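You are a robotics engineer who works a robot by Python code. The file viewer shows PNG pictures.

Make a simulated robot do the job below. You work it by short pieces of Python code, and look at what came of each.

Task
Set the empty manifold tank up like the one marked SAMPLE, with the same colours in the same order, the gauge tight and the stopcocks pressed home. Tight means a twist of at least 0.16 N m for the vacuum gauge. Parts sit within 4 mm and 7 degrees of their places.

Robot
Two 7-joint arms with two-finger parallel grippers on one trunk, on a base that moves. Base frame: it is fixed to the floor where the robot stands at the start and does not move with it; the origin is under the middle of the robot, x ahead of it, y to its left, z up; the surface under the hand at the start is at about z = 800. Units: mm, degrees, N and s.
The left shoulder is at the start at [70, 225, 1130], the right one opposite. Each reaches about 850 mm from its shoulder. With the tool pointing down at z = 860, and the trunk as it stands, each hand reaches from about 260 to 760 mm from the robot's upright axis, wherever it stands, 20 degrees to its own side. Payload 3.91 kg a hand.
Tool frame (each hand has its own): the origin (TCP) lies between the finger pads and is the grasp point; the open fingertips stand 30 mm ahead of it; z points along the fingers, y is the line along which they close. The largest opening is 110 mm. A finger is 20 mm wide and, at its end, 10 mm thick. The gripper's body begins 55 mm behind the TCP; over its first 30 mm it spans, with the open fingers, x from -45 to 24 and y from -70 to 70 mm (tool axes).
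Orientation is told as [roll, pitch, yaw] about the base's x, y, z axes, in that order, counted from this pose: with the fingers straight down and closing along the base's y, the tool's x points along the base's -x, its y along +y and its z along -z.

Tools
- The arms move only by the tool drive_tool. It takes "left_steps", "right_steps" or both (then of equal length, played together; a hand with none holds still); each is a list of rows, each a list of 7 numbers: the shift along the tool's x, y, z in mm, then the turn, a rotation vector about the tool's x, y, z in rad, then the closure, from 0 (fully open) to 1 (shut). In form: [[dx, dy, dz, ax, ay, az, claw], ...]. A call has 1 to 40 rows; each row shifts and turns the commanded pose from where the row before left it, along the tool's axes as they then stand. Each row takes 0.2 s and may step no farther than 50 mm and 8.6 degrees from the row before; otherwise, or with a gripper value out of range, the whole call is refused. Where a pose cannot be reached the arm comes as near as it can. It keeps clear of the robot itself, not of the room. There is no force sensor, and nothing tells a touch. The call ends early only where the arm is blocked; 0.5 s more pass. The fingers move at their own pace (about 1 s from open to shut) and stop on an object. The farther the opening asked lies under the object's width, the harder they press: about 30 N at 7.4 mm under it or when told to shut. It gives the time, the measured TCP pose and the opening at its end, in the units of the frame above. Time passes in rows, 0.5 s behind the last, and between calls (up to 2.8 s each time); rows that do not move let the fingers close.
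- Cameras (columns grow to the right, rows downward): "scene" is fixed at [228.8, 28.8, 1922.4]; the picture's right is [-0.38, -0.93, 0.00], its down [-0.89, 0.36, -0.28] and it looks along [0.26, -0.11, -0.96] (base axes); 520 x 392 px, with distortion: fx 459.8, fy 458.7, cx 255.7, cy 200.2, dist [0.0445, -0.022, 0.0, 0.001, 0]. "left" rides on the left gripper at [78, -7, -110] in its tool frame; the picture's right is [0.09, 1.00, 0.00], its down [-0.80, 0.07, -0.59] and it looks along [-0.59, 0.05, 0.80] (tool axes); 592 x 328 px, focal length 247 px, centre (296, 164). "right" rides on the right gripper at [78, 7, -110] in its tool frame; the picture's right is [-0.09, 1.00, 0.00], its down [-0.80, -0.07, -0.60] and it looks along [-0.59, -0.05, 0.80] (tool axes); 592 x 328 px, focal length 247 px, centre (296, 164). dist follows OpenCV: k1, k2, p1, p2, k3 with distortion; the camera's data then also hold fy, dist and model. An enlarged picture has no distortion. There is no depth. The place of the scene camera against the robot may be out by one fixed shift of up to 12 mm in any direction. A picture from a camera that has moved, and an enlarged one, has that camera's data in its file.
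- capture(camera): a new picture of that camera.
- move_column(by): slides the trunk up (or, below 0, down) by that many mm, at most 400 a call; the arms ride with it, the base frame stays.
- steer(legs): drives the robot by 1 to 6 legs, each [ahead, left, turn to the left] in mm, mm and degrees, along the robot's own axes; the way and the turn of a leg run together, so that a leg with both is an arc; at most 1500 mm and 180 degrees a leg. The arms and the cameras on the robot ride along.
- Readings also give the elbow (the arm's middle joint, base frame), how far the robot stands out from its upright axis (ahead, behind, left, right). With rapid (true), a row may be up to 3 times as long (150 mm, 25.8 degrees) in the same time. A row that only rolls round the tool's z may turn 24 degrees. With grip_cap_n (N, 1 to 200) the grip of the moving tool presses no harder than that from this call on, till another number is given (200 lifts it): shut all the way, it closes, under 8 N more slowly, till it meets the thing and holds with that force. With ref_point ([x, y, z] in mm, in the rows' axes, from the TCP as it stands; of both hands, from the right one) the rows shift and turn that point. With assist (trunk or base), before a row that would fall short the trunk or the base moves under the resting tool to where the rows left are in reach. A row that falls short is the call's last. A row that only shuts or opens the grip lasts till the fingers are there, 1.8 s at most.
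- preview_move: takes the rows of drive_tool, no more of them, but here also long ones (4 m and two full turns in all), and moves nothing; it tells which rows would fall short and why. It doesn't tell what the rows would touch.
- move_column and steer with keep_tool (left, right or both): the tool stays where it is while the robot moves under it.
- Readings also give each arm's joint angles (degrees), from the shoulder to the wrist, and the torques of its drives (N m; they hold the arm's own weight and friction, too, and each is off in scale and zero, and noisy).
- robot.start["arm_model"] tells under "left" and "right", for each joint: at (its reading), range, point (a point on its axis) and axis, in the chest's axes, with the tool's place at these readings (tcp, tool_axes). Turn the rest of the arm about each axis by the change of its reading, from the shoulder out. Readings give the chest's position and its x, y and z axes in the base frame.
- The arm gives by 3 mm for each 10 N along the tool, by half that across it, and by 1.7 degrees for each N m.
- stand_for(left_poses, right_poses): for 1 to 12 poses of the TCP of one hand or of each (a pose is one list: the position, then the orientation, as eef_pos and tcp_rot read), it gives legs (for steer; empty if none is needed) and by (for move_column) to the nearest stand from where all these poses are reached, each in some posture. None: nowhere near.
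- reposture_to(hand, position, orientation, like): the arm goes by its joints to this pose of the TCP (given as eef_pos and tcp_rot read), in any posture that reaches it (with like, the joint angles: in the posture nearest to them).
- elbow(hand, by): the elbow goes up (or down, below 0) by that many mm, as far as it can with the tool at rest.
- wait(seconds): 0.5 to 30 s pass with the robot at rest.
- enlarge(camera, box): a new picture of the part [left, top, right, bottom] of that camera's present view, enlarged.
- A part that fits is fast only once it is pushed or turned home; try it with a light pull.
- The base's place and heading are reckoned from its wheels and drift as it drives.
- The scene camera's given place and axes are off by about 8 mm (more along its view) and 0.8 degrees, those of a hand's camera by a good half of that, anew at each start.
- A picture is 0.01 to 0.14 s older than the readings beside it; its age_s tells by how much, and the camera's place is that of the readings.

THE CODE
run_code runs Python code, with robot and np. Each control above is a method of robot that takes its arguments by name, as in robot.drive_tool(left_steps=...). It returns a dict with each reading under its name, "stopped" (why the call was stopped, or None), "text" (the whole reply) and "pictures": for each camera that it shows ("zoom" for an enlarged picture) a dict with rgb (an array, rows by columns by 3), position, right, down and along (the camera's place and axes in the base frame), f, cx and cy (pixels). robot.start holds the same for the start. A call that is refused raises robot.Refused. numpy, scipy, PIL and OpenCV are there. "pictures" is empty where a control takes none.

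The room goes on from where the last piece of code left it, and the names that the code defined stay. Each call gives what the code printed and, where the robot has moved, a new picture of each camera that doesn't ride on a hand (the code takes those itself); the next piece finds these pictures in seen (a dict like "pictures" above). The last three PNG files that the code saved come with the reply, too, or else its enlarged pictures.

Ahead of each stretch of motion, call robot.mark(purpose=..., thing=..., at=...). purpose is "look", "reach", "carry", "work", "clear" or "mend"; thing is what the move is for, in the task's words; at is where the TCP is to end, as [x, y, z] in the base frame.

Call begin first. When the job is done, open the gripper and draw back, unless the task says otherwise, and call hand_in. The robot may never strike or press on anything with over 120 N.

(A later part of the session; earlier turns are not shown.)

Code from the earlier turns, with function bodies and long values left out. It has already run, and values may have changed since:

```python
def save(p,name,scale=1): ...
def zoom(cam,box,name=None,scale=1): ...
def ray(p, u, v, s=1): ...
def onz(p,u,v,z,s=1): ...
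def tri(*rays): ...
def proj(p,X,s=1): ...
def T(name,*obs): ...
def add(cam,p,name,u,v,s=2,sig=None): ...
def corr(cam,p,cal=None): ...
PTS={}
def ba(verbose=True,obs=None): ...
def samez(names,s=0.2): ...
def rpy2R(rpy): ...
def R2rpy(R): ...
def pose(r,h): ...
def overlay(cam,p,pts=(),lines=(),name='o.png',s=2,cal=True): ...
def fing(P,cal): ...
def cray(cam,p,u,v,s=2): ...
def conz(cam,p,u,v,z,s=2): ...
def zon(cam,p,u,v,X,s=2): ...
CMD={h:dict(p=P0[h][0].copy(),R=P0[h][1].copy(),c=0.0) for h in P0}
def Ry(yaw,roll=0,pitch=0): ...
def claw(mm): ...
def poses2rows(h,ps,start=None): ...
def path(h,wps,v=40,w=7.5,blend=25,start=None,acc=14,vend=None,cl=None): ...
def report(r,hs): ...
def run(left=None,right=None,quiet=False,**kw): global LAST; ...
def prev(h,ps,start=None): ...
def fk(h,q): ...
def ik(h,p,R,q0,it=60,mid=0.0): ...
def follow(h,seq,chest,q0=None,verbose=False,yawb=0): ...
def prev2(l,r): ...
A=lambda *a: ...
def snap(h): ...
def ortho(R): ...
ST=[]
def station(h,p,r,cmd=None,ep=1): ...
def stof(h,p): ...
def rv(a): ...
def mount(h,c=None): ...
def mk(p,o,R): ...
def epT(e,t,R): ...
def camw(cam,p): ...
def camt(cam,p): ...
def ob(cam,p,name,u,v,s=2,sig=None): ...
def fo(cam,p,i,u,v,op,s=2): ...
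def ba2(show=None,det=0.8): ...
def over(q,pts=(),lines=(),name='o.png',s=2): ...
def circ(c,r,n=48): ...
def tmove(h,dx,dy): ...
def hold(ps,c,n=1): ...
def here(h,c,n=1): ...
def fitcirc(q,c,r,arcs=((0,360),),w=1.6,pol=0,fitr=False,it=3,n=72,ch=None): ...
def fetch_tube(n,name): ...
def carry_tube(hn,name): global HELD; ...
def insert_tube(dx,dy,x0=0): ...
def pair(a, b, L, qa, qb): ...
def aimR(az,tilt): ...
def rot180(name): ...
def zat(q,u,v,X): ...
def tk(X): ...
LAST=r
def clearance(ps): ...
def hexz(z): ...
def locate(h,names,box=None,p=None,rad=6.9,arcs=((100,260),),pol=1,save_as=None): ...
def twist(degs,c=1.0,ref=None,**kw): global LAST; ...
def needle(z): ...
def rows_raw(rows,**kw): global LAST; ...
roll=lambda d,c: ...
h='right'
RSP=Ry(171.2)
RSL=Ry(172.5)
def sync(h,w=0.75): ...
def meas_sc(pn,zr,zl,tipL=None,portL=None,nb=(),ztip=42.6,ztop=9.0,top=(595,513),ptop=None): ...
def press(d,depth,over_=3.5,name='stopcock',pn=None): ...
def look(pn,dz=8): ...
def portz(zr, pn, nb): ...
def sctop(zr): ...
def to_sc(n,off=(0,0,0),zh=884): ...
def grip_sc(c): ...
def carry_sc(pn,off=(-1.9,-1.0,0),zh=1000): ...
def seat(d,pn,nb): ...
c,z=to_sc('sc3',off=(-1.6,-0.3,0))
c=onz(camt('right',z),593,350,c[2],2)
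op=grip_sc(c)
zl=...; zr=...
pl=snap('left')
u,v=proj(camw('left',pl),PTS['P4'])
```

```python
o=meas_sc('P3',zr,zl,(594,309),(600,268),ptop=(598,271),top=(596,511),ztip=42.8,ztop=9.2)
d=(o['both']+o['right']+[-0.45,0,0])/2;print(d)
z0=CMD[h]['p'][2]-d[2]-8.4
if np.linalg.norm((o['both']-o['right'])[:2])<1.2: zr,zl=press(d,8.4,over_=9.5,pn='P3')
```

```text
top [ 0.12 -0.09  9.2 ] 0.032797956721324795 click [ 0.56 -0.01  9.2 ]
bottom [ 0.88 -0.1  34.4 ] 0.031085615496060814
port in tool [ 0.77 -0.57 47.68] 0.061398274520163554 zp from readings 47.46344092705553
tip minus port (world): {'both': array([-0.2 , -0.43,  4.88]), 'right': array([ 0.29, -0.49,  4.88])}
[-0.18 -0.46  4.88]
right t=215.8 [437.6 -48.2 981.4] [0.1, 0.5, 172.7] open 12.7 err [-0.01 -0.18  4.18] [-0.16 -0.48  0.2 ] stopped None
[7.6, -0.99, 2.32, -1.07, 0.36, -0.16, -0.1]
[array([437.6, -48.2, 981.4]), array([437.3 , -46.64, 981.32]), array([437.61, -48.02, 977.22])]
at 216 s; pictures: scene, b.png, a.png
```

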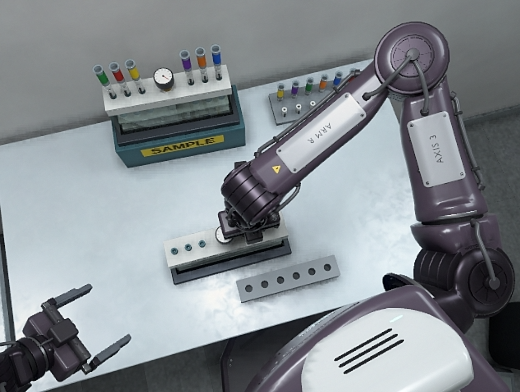

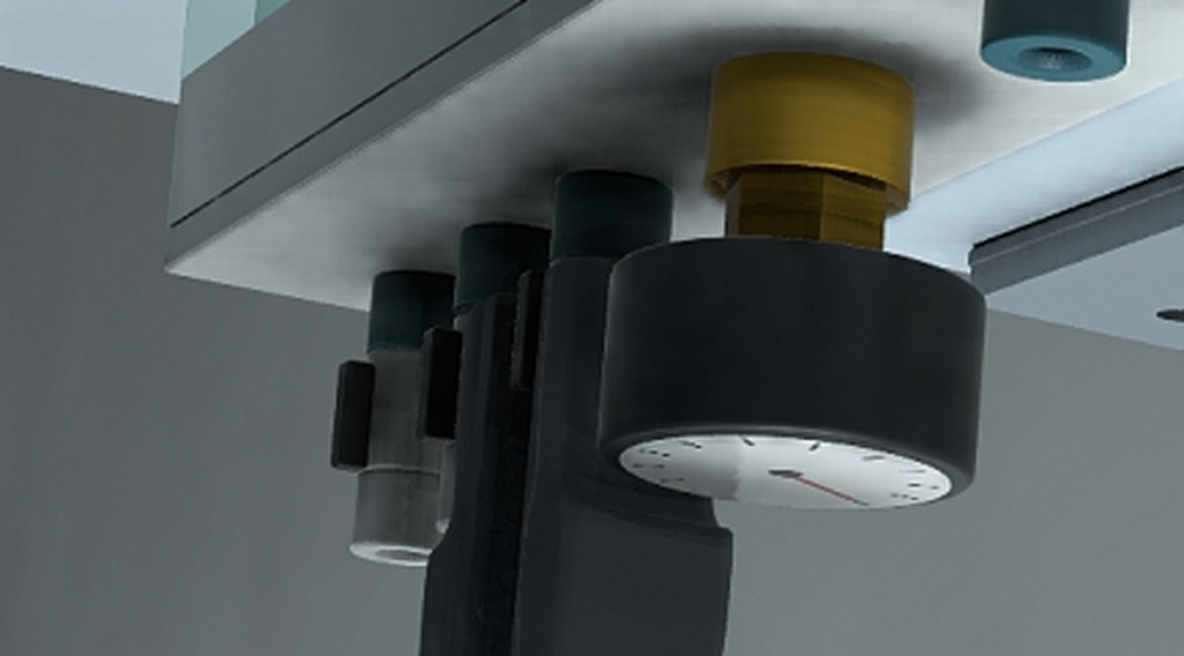

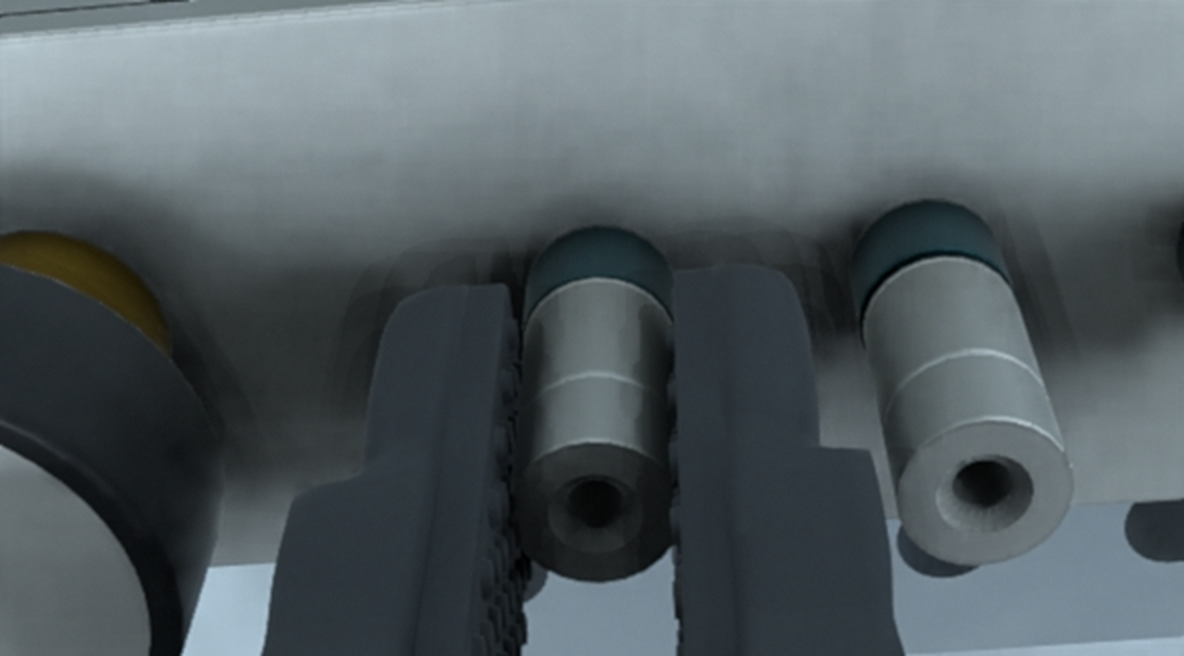

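```python
def finish_press(z0,extra=2.3,op=19):
    h='right';p=CMD[h]['p'].copy();R=CMD[h]['R'];a=p-[0,0,extra];b=p.copy();b[2]=z0-1.5
    ps=([(a,R,1.0)]*2 if extra else [])+[((a+b)/2,R,1.0),(b,R,1.0),(b,R,claw(op)),(b,R,claw(op))]
    return run(right=ps)
r=finish_press(z0)
p=CMD[h]['p'].copy();q4=p+(PTS['P4']-PTS['P3']);q4[2]=z0+0.8
robot.mark(purpose='mend',thing='stopcock',at=[float(PTS['P4'][0]),float(PTS['P4'][1]),981.])
ps=path(h,[(p+[0,0,36],None),(q4+[0,0,34],None),(q4,None)],v=16,blend=7,acc=8)
r=run(right=ps);zr,zl=look('P4')
```

```text
right t=217.3 [438.1 -48.2 980.9] [0.2, 0.3, 172.6] open 18.7 err [ 0.49 -0.18 -4.32] [-0.24 -0.27  0.1 ] stopped None
right t=219.3 [432.8 -77.8 982.6] [0.2, 0.2, 172.6] open 18.7 err [-0.91 -0.02 -4.92] [-0.22 -0.17  0.1 ] stopped None
[array([432.8, -77.8, 982.6]), array([432.91, -77.94, 983.  ]), array([433.71, -77.78, 987.52])]
at 219 s; pictures: scene, b.png, a.png
```

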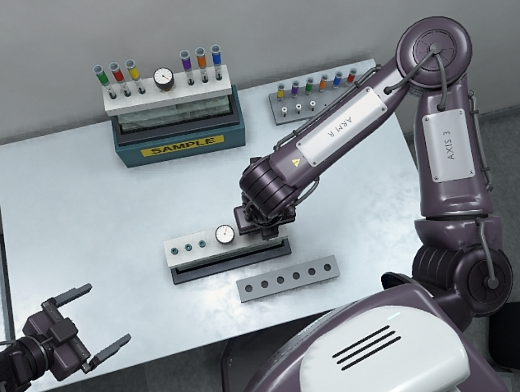

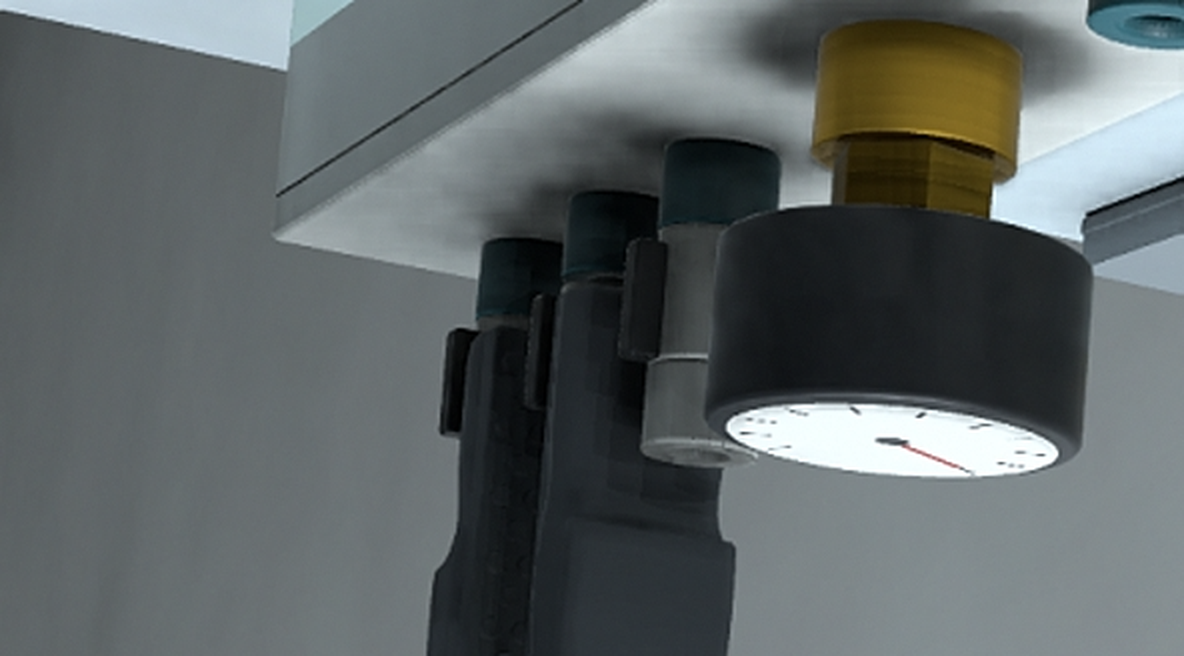

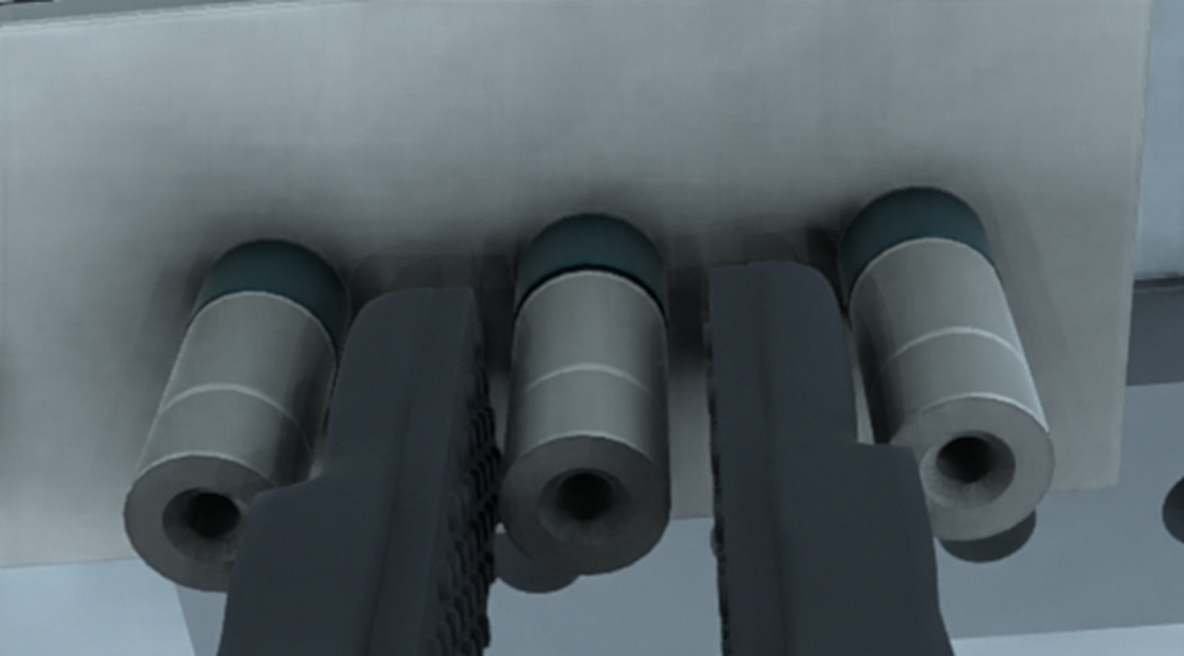

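```python
p=CMD[h]['p']+tmove(h,0.5,-0.8);R=CMD[h]['R'];z0=p[2]-0.9
ps=[(p,R,claw(19)),(p,R,1.0)]+path(h,[(p+[0,0,-12.3],None)],v=4,acc=3,start=dict(p=p,R=R,c=1.0))
print(LAST['right_joint torques']);r=run(right=ps);print(r['right_joint torques']);zr,zl=look('P4')
```

```text
[13.11, 0.94, 6.4, -0.57, 0.08, -0.02, -0.09]
right t=221.0 [433.9 -78.  981.6] [0.3, 0.4, 172.6] open 12.6 err [-0.41 -0.95  6.38] [-0.35 -0.36  0.1 ] stopped None
[5.41, -1.86, 1.58, -1.64, 1.17, -0.63, -0.11]
[array([433.9, -78. , 981.6]), array([434.37, -76.77, 982.64]), array([434.31, -77.05, 975.22])]
at 221 s; pictures: scene, b.png, a.png
```

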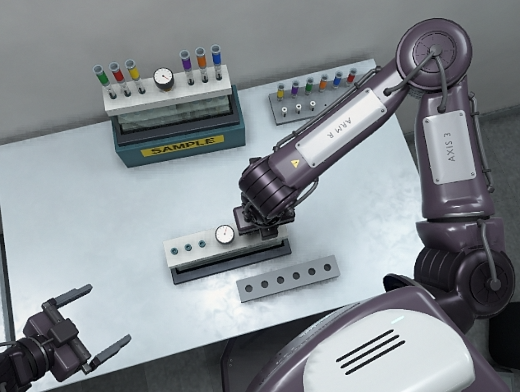

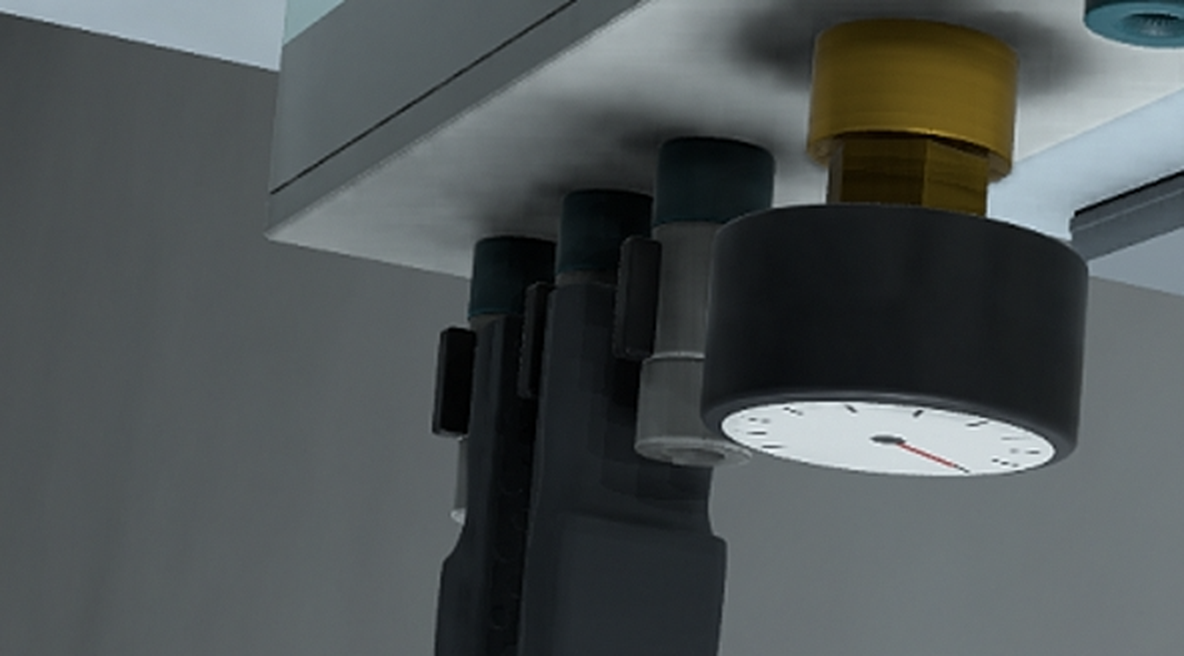

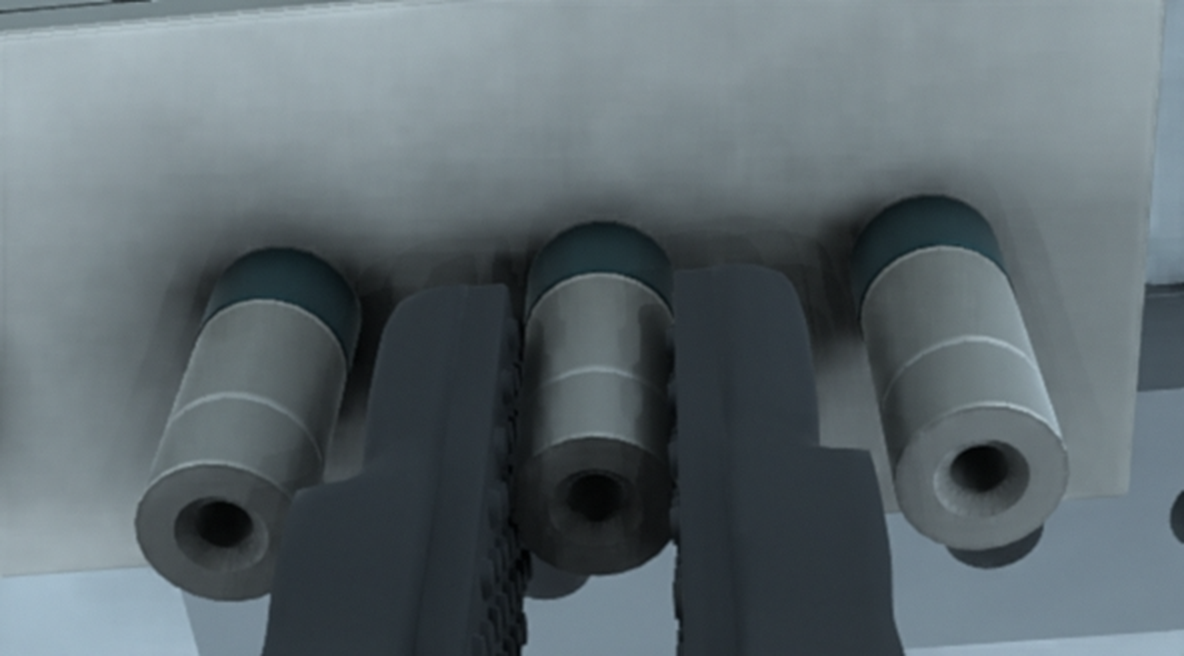

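```python
def to_sc(n,z0,extra=0,off=(-1.5,0,0),zh=884):
    h='right';p=CMD[h]['p'].copy()
    robot.mark(purpose='clear',thing='stopcock',at=[float(p[0]),float(p[1]),1030.])
    r=finish_press(z0-0.8,extra);p=CMD[h]['p'].copy()
    if r['right_opening']<17: print('not open');return
    tg=PTS[n]+np.array(off);tg[2]=zh
    robot.mark(purpose='reach',thing='stopcock',at=[float(tg[0]),float(tg[1]),848.5])
    wps=[([p[0],p[1],1058],None)]
    if p[1]>-60 or tg[1]>-400: wps.append(([545,-215 if tg[1]>-350 else -250,1025],None))
    wps+=[([tg[0],tg[1],945],RSP),(tg,None)]
    ps=path(h,wps,v=42,blend=32,acc=11,cl=(claw(28),0.25,1))
    t=prev(h,ps);print(len(ps),t,clearance(ps))
    if 'every row' not in t or min(clearance(ps))<22: return
    run(right=ps);pp=snap(h);station(h,pp,LAST,CMD[h],ep=2);print(ST[-1]['ts'])
    z=zoom(h,[200,70,380,190]);q=camt(h,z);s=ST[-1];R=s['R0'];t=np.mean(s['ts'][:2],0)
    c0=R.T@(PTS[n]-t);c,_,e=fitcirc(q,c0,6.6,arcs=((110,250),),pol=0,w=2.2)
    print('pred',c0,'fit',c,e);over(q,lines=[circ(c,6.6)],name='a.png')
    zoom('left',[232,108,332,163],'b.png',2)
    return c,z
c,z=to_sc('sc2',z0)
```

```text
right t=222.3 [434.6 -77.1 980.1] [0.4, 0.1, 172.7] open 18.7 err [ 0.29 -0.05 -4.22] [-0.41 -0.05  0.2 ] stopped None
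16 every row is in reach (98, 27)
right t=226.7 [ 711.3 -337.5  879.9] [0.4, 0.2, 171.4] open 27.6 err [-0.18  0.87 -4.1 ] [-0.43 -0.14  0.2 ] stopped None
[array([ 711.3, -337.5,  879.9]), array([ 712.18, -337.53,  881.21]), array([ 711.48, -338.37,  884.  ])]
pred [ 1.23  0.36 40.87] fit [ 1.27 -0.51 40.87] 0.3323448190161482
at 227 s; pictures: scene, a.png, b.png
```

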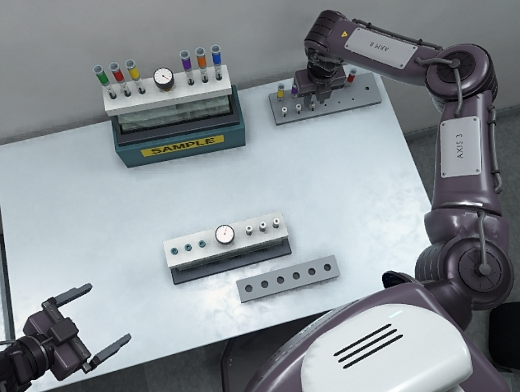

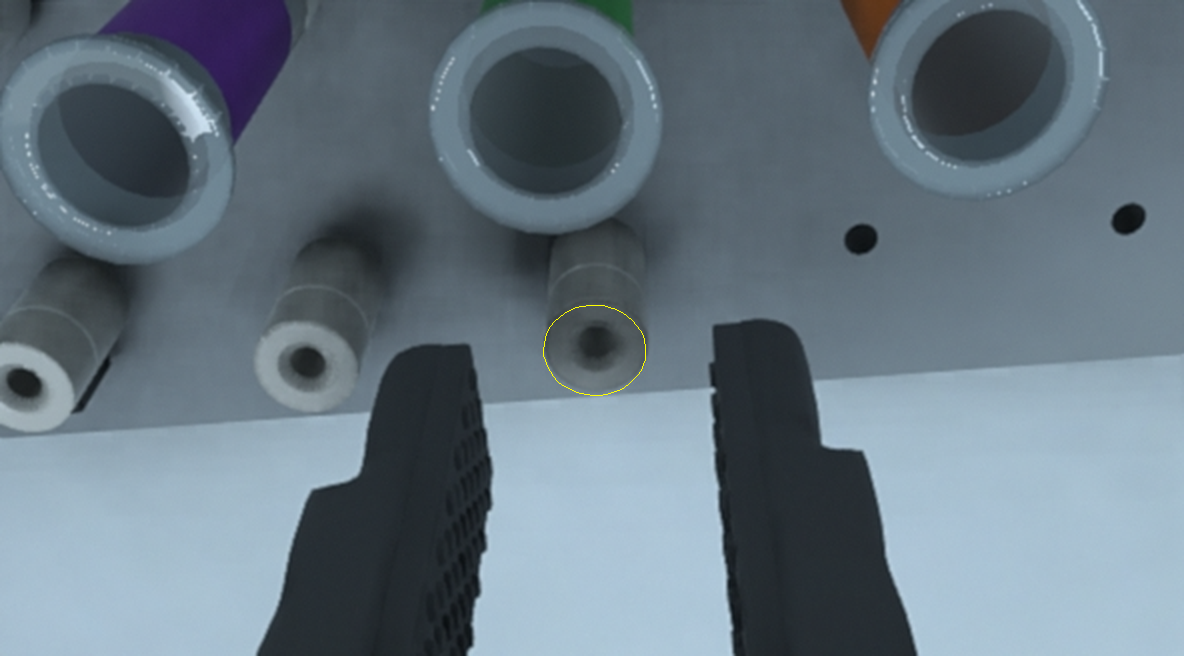

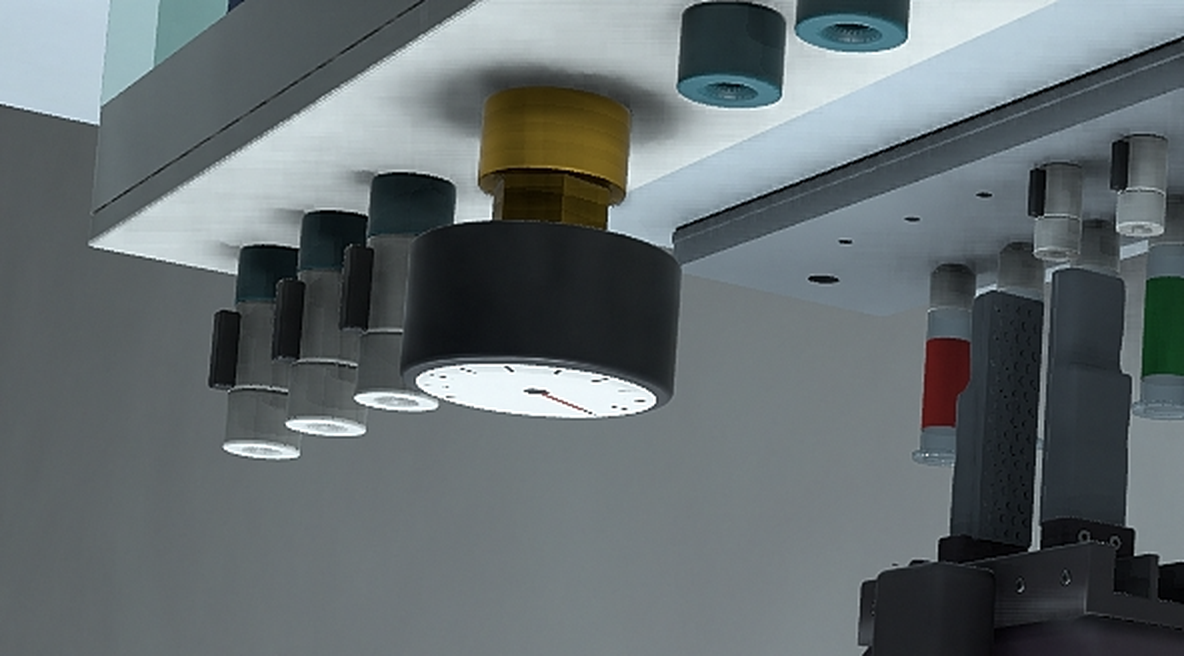

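```python
c=onz(camt('right',z),596,345.5,c[2],2);print(c)
op=grip_sc(c)
def carry_sc(pn,off=(-0.5,-1.0,0),zh=1004):
    h='right';p=CMD[h]['p'].copy()
    tg=PTS[pn]+np.array(off);tg[2]=zh
    robot.mark(purpose='carry',thing='stopcock',at=[float(PTS[pn][0]),float(PTS[pn][1]),981.])
    wps=[([p[0],p[1],930],None),([545,-215 if p[1]>-350 else -250,1030],None),([tg[0],tg[1],1058],RSL),(tg,None)]
    ps=path(h,wps,v=42,blend=36,acc=11)
    t=prev(h,ps);print(len(ps),t,clearance(ps))
    if 'every row' not in t or min(clearance(ps))<22: return
    run(right=ps);print(LAST['right_joint torques']);return look(pn)
if 11.5<op<13.5: zr,zl=carry_sc('P2')
```

```text
[ 2.09 -0.27 40.87]
right t=228.6 [ 713.6 -338.1  849.7] [0.2, 0.3, 171.5] open 12.9 err [-0.06  0.64 -2.34] [-0.24 -0.27  0.3 ] stopped None
[array([ 713.6, -338.1,  849.7]), array([ 714.82, -337.33,  850.33]), array([ 713.66, -338.74,  852.04])]
19 every row is in reach (82, 25)
right t=233.0 [449.   56.2 999.5] [0.2, 0.1, 172.6] open 12.9 err [-2.44  2.26 -4.5 ] [-0.21 -0.07  0.1 ] stopped None
[15.99, 3.23, 7.29, -2.48, -0.04, 0.1, -0.08]
[array([449. ,  56.2, 999.5]), array([450.03,  58.01, 999.68]), array([ 451.44,   53.94, 1004.  ])]
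at 233 s; pictures: scene, b.png, a.png
```

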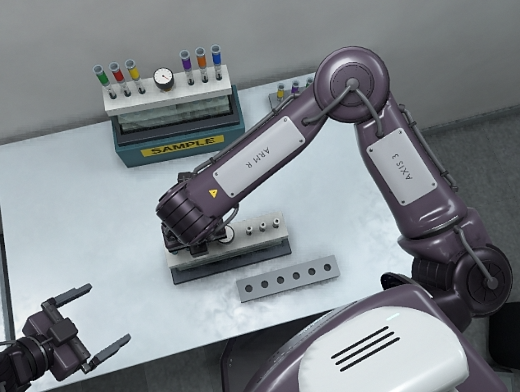

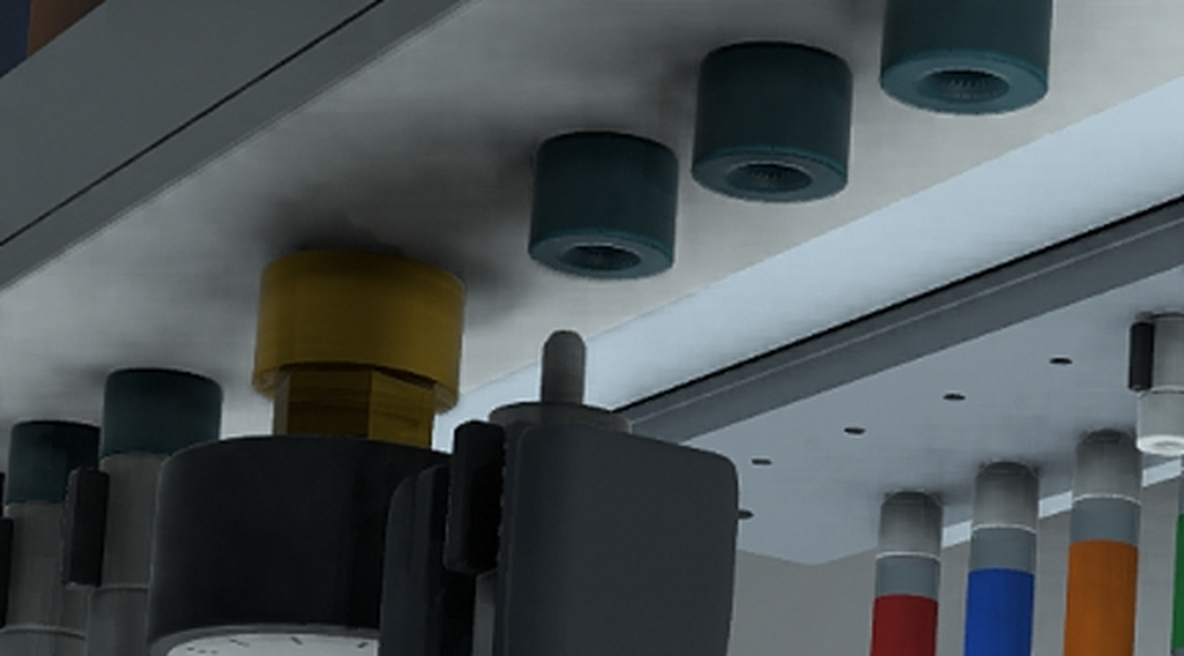

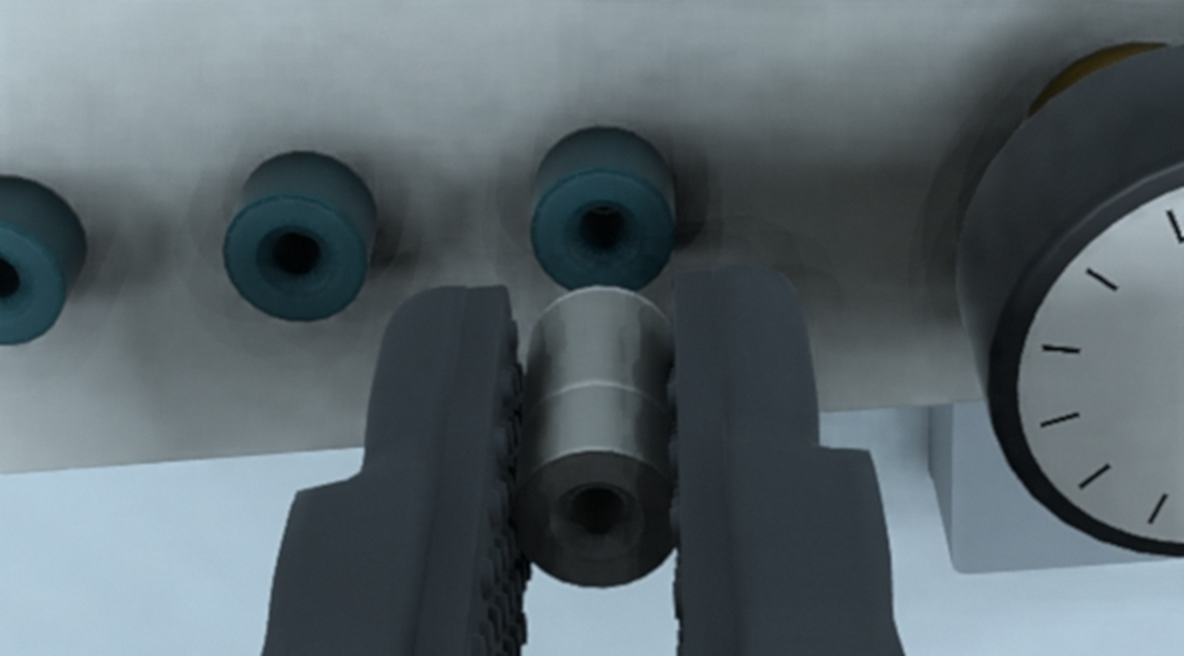

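```python
o=meas_sc('P2',zr,zl,(564,331),(601,256),nb=['P1'],ptop=(602,231),top=(597,518),ztip=43.6,ztop=10.0)
d=o['both'];z0=CMD[h]['p'][2]-d[2]-8.4
if np.linalg.norm((o['both']-o['right'])[:2])<1.2: zr,zl=press(d,8.4,over_=11,pn='P2')
```

```text
top [-1.08 -0.07 10.  ] 0.028322429199472587 click [-0.69 -0.07 10.  ]
bottom [-0.46  0.02 35.2 ] 0.03006009616893124
port in tool [ 2.27 -0.17 51.64] 0.0992190052571198 zp from readings 52.75946871674186
 from P1 [ 2.28  0.09 51.64] 0.03951864980068942
tip minus port (world): {'both': array([-3.35,  0.28,  8.08]), 'right': array([-2.55,  0.14,  8.03])}
right t=235.0 [452.   54.8 983.3] [0.0, 0.1, 172.6] open 12.9 err [-2.79  1.14  6.78] [-0.01 -0.1   0.1 ] stopped None
[7.99, 1.22, 0.23, -3.07, 0.29, -1.41, -0.08]
[array([452. ,  54.8, 983.3]), array([453.05,  55.74, 982.6 ]), array([454.79,  53.66, 976.52])]
at 235 s; pictures: scene, b.png, a.png
```

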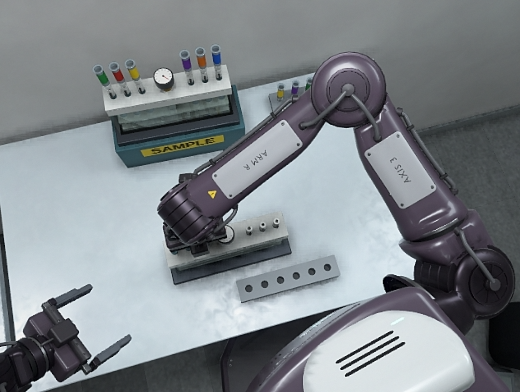

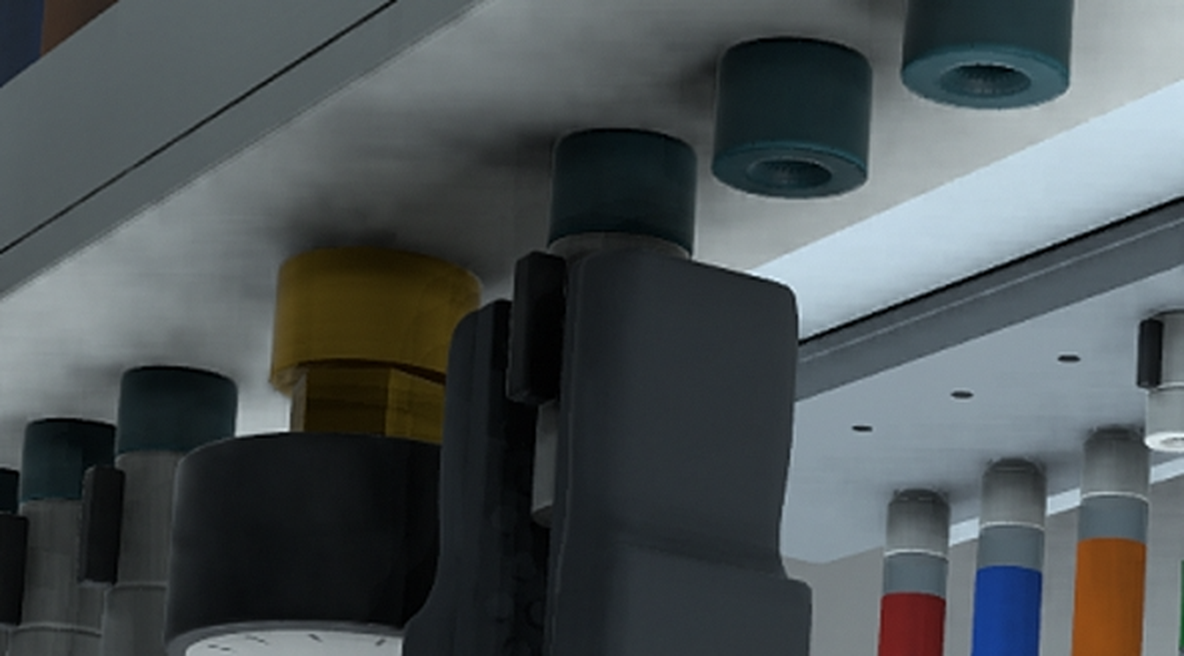

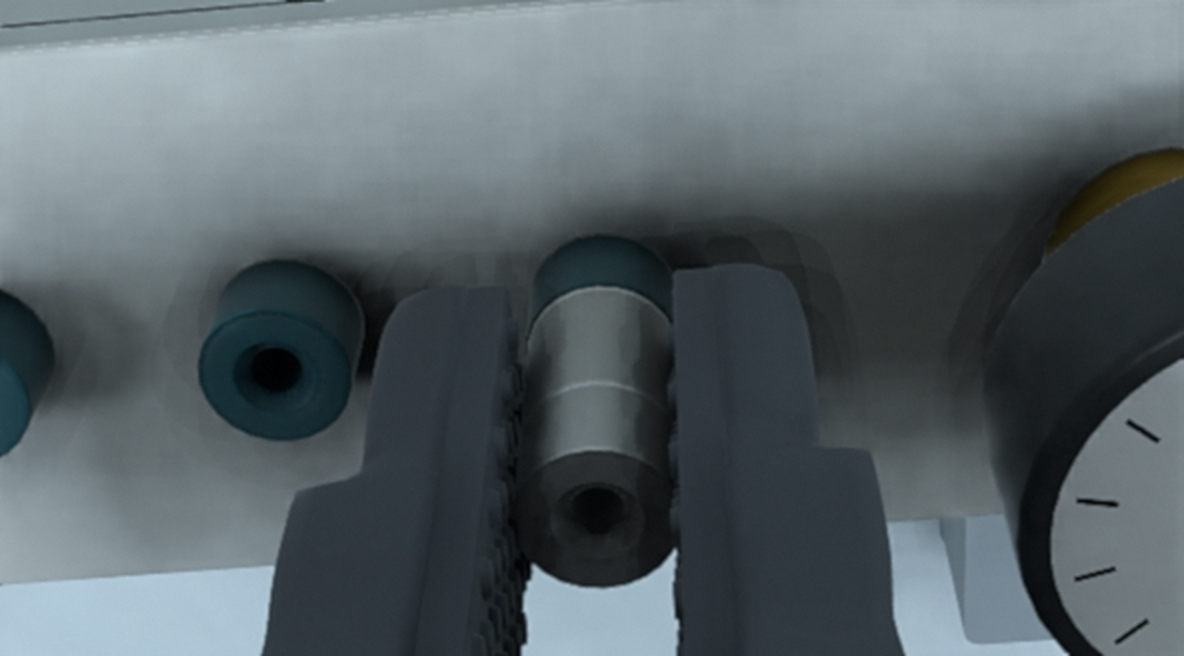

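```python
c,z=to_sc('sc1',z0,off=(-0.3,-0.5,0),zh=886)
```

```text
right t=237.0 [454.8  55.6 980.4] [0.2, -0.1, 172.8] open 18.5 err [ 0.01  1.94 -4.82] [-0.19  0.12  0.3 ] stopped None
19 every row is in reach (74, 25)
right t=241.3 [ 717.8 -301.5  883.8] [0.2, 0.1, 171.4] open 27.6 err [-0.72 -0.18 -2.2 ] [-0.21 -0.07  0.2 ] stopped None
[array([ 717.8, -301.5,  883.8]), array([ 719.61, -301.2 ,  883.13]), array([ 718.52, -301.32,  886.  ])]
pred [-0.04 -0.75 43.85] fit [-0.88 -1.32 43.85] 0.21903044118696702
at 241 s; pictures: scene, a.png, b.png
```

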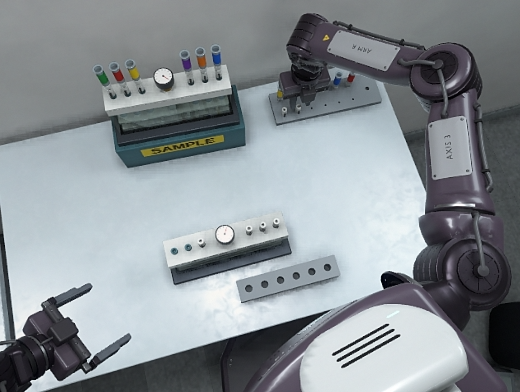

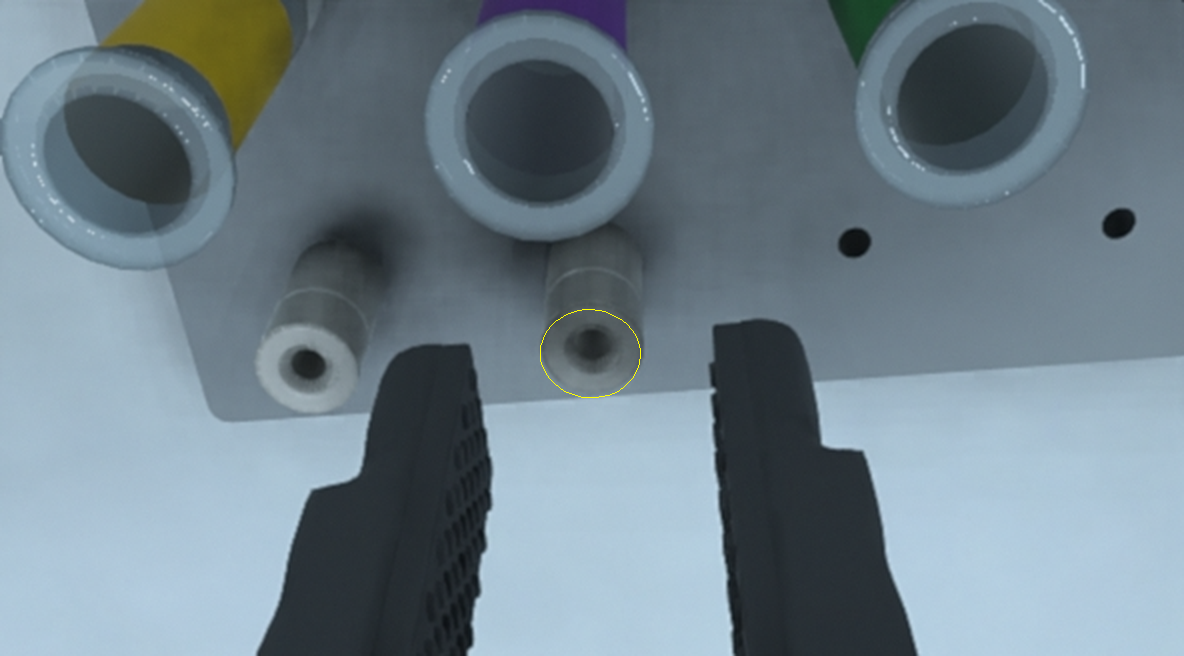

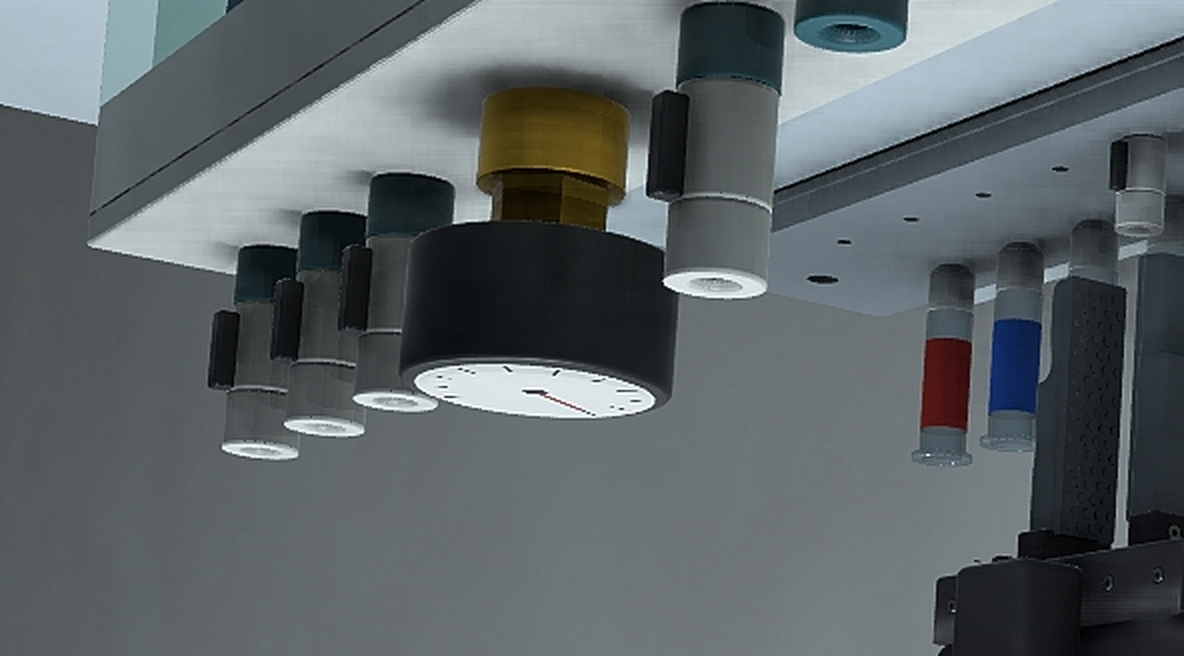

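```python
q=camt('right',z);over(q,lines=[circ(c,6.6)],name='a.png')
c2=onz(q,592,347.5,c[2],2);print(c,c2)
over(q,pts=[c2],lines=[circ(c2,6.6)],name='b.png')
```

```text
[-0.88 -1.32 43.85] [ 0.18 -1.03 43.85]
at 241 s; pictures: a.png, b.png
```

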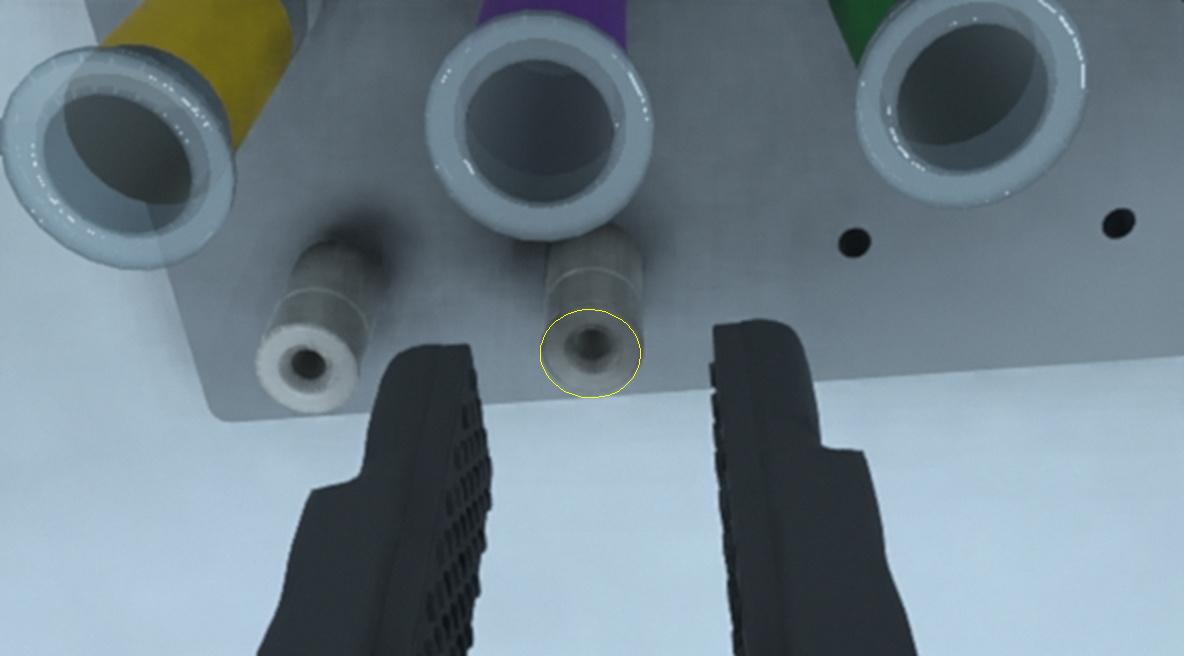

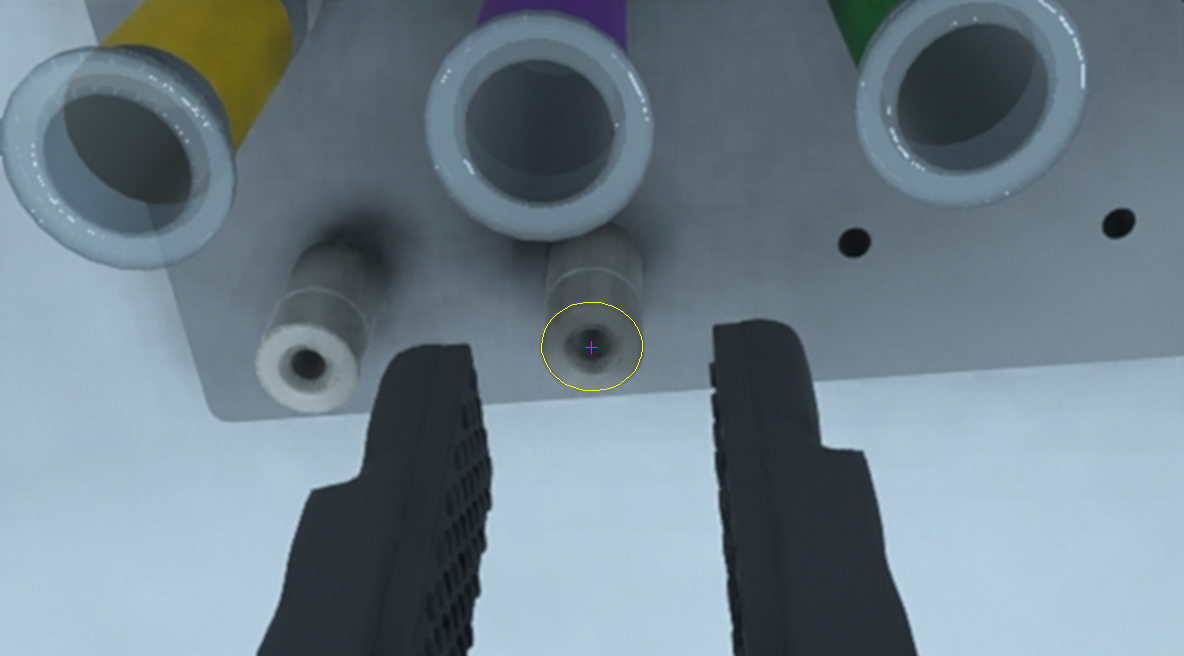

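```python
c=c2
op=grip_sc(c);print(op)
if 9<op<15:
    zr,zl=carry_sc('P1',off=(1.5,-2.5,0))
```

```text
right t=243.7 [ 719.6 -300.4  846.8] [0.3, 0.1, 171.3] open 12.6 err [ 0.7   0.15 -4.25] [-0.31 -0.05  0.1 ] stopped None
[array([ 719.6, -300.4,  846.8]), array([ 720.4 , -299.21,  848.37]), array([ 718.9 , -300.55,  851.05])]
12.6
19 every row is in reach (72, 24)
right t=248.5 [ 457.2   81.8 1000. ] [0.6, 0.1, 172.2] open 12.6 err [-0.1  -0.16 -4.  ] [-0.61 -0.02 -0.3 ] stopped None
[16.08, 3.3, 7.51, -2.41, -0.04, 0.1, -0.1]
[array([ 457.2,   81.8, 1000. ]), array([ 458.98,   81.54, 1000.35]), array([ 457.3 ,   81.96, 1004.  ])]
at 249 s; pictures: scene, b.png, a.png
```

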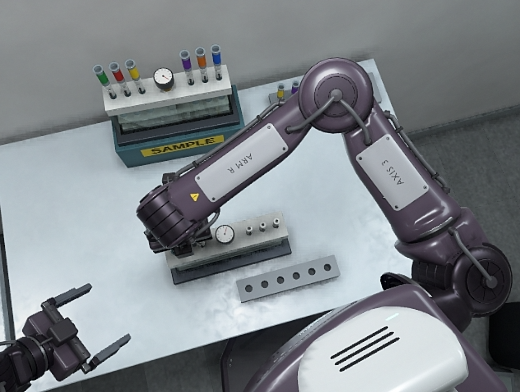

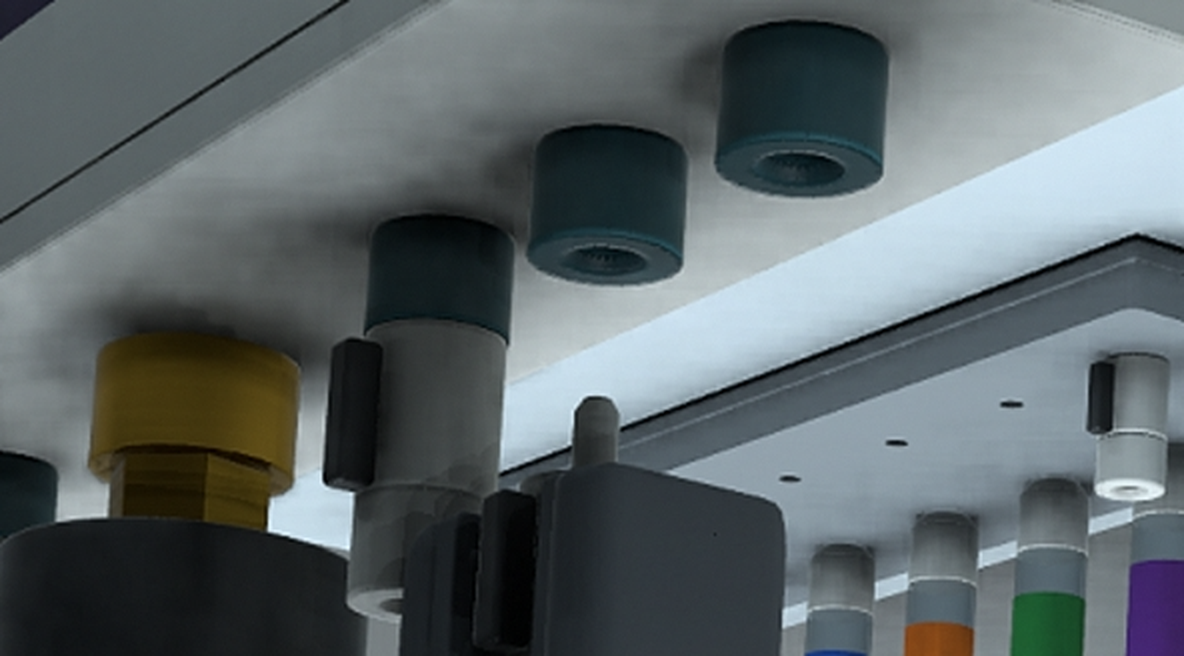

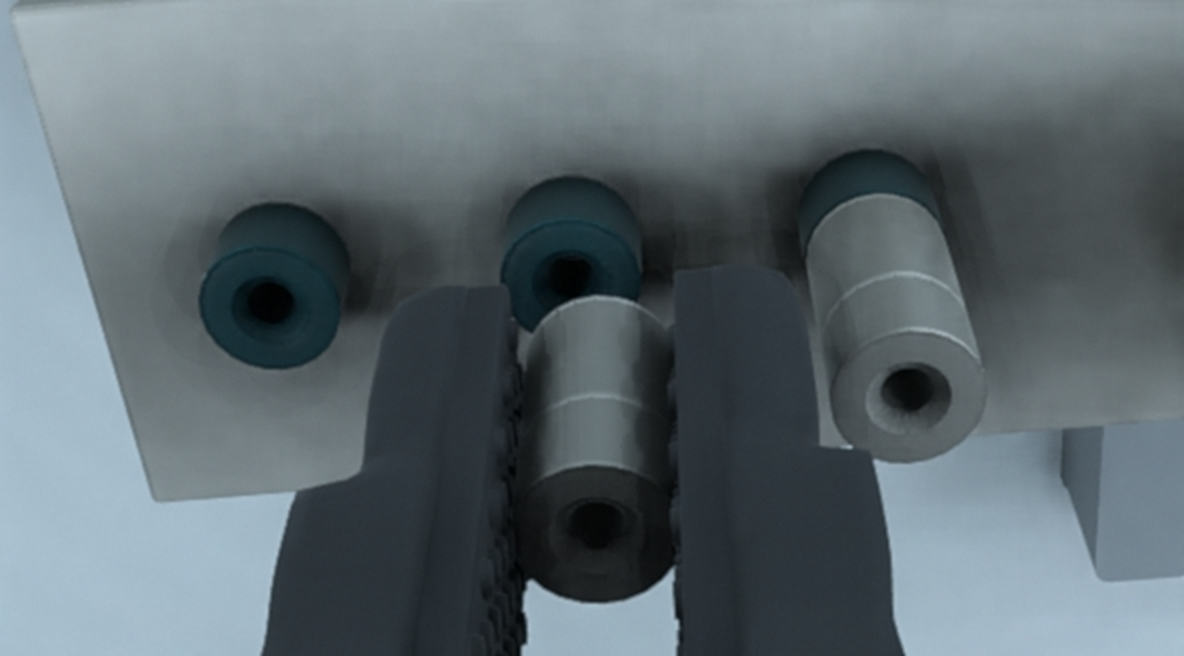

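```python
o=meas_sc('P1',zr,zl,(596.5,401),(605,257.5),nb=['P0'],ptop=(571,279),top=(597,534),ztip=7.3+33.6,ztop=7.3)
```

```text
top [-0.52 -0.05  7.3 ] 0.029403473401321545 click [-0.28  0.01  7.3 ]
bottom [ 0.08  0.01 32.5 ] 0.023537215024693303
port in tool [-2.74 -3.6  52.63] 0.06184218079177706 zp from readings 53.38516965753784
 from P0 [-3.28 -3.61 52.63] 0.033672506339864405
tip minus port (world): {'both': array([ 1.74, -3.78, 11.76]), 'right': array([ 2.47, -3.9 , 11.77])}
at 249 s; pictures: a.png
```

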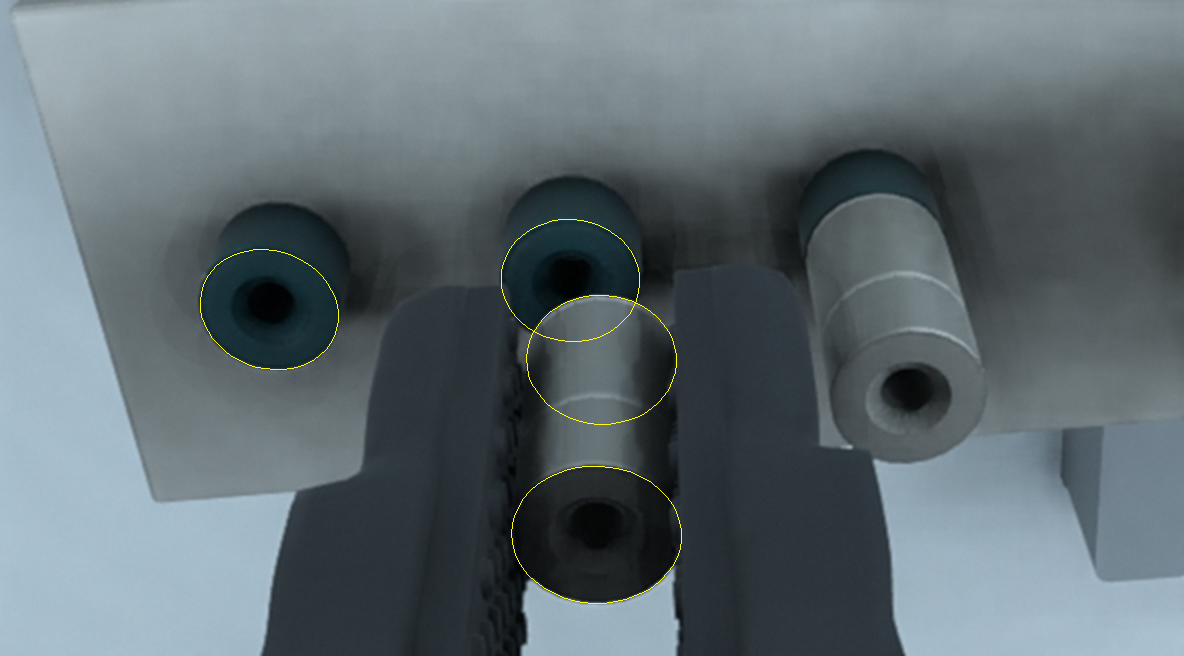

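```python
d=o['both'].copy();d[0]=1.95
z0=CMD['right']['p'][2]-d[2]-8.4;print(z0)
zr,zl=press(d,8.4,over_=11,pn='P1')
```

```text
983.8398259722338
right t=250.5 [456.2  85.4 980.1] [0.4, 0.4, 172.2] open 12.6 err [ 0.85 -0.34  7.26] [-0.45 -0.34 -0.3 ] stopped None
[5.41, -1.24, 1.38, -0.92, 1.52, -0.38, -0.09]
[array([456.2,  85.4, 980.1]), array([456.27,  85.91, 980.56]), array([455.35,  85.74, 972.84])]
at 251 s; pictures: scene, b.png, a.png
```

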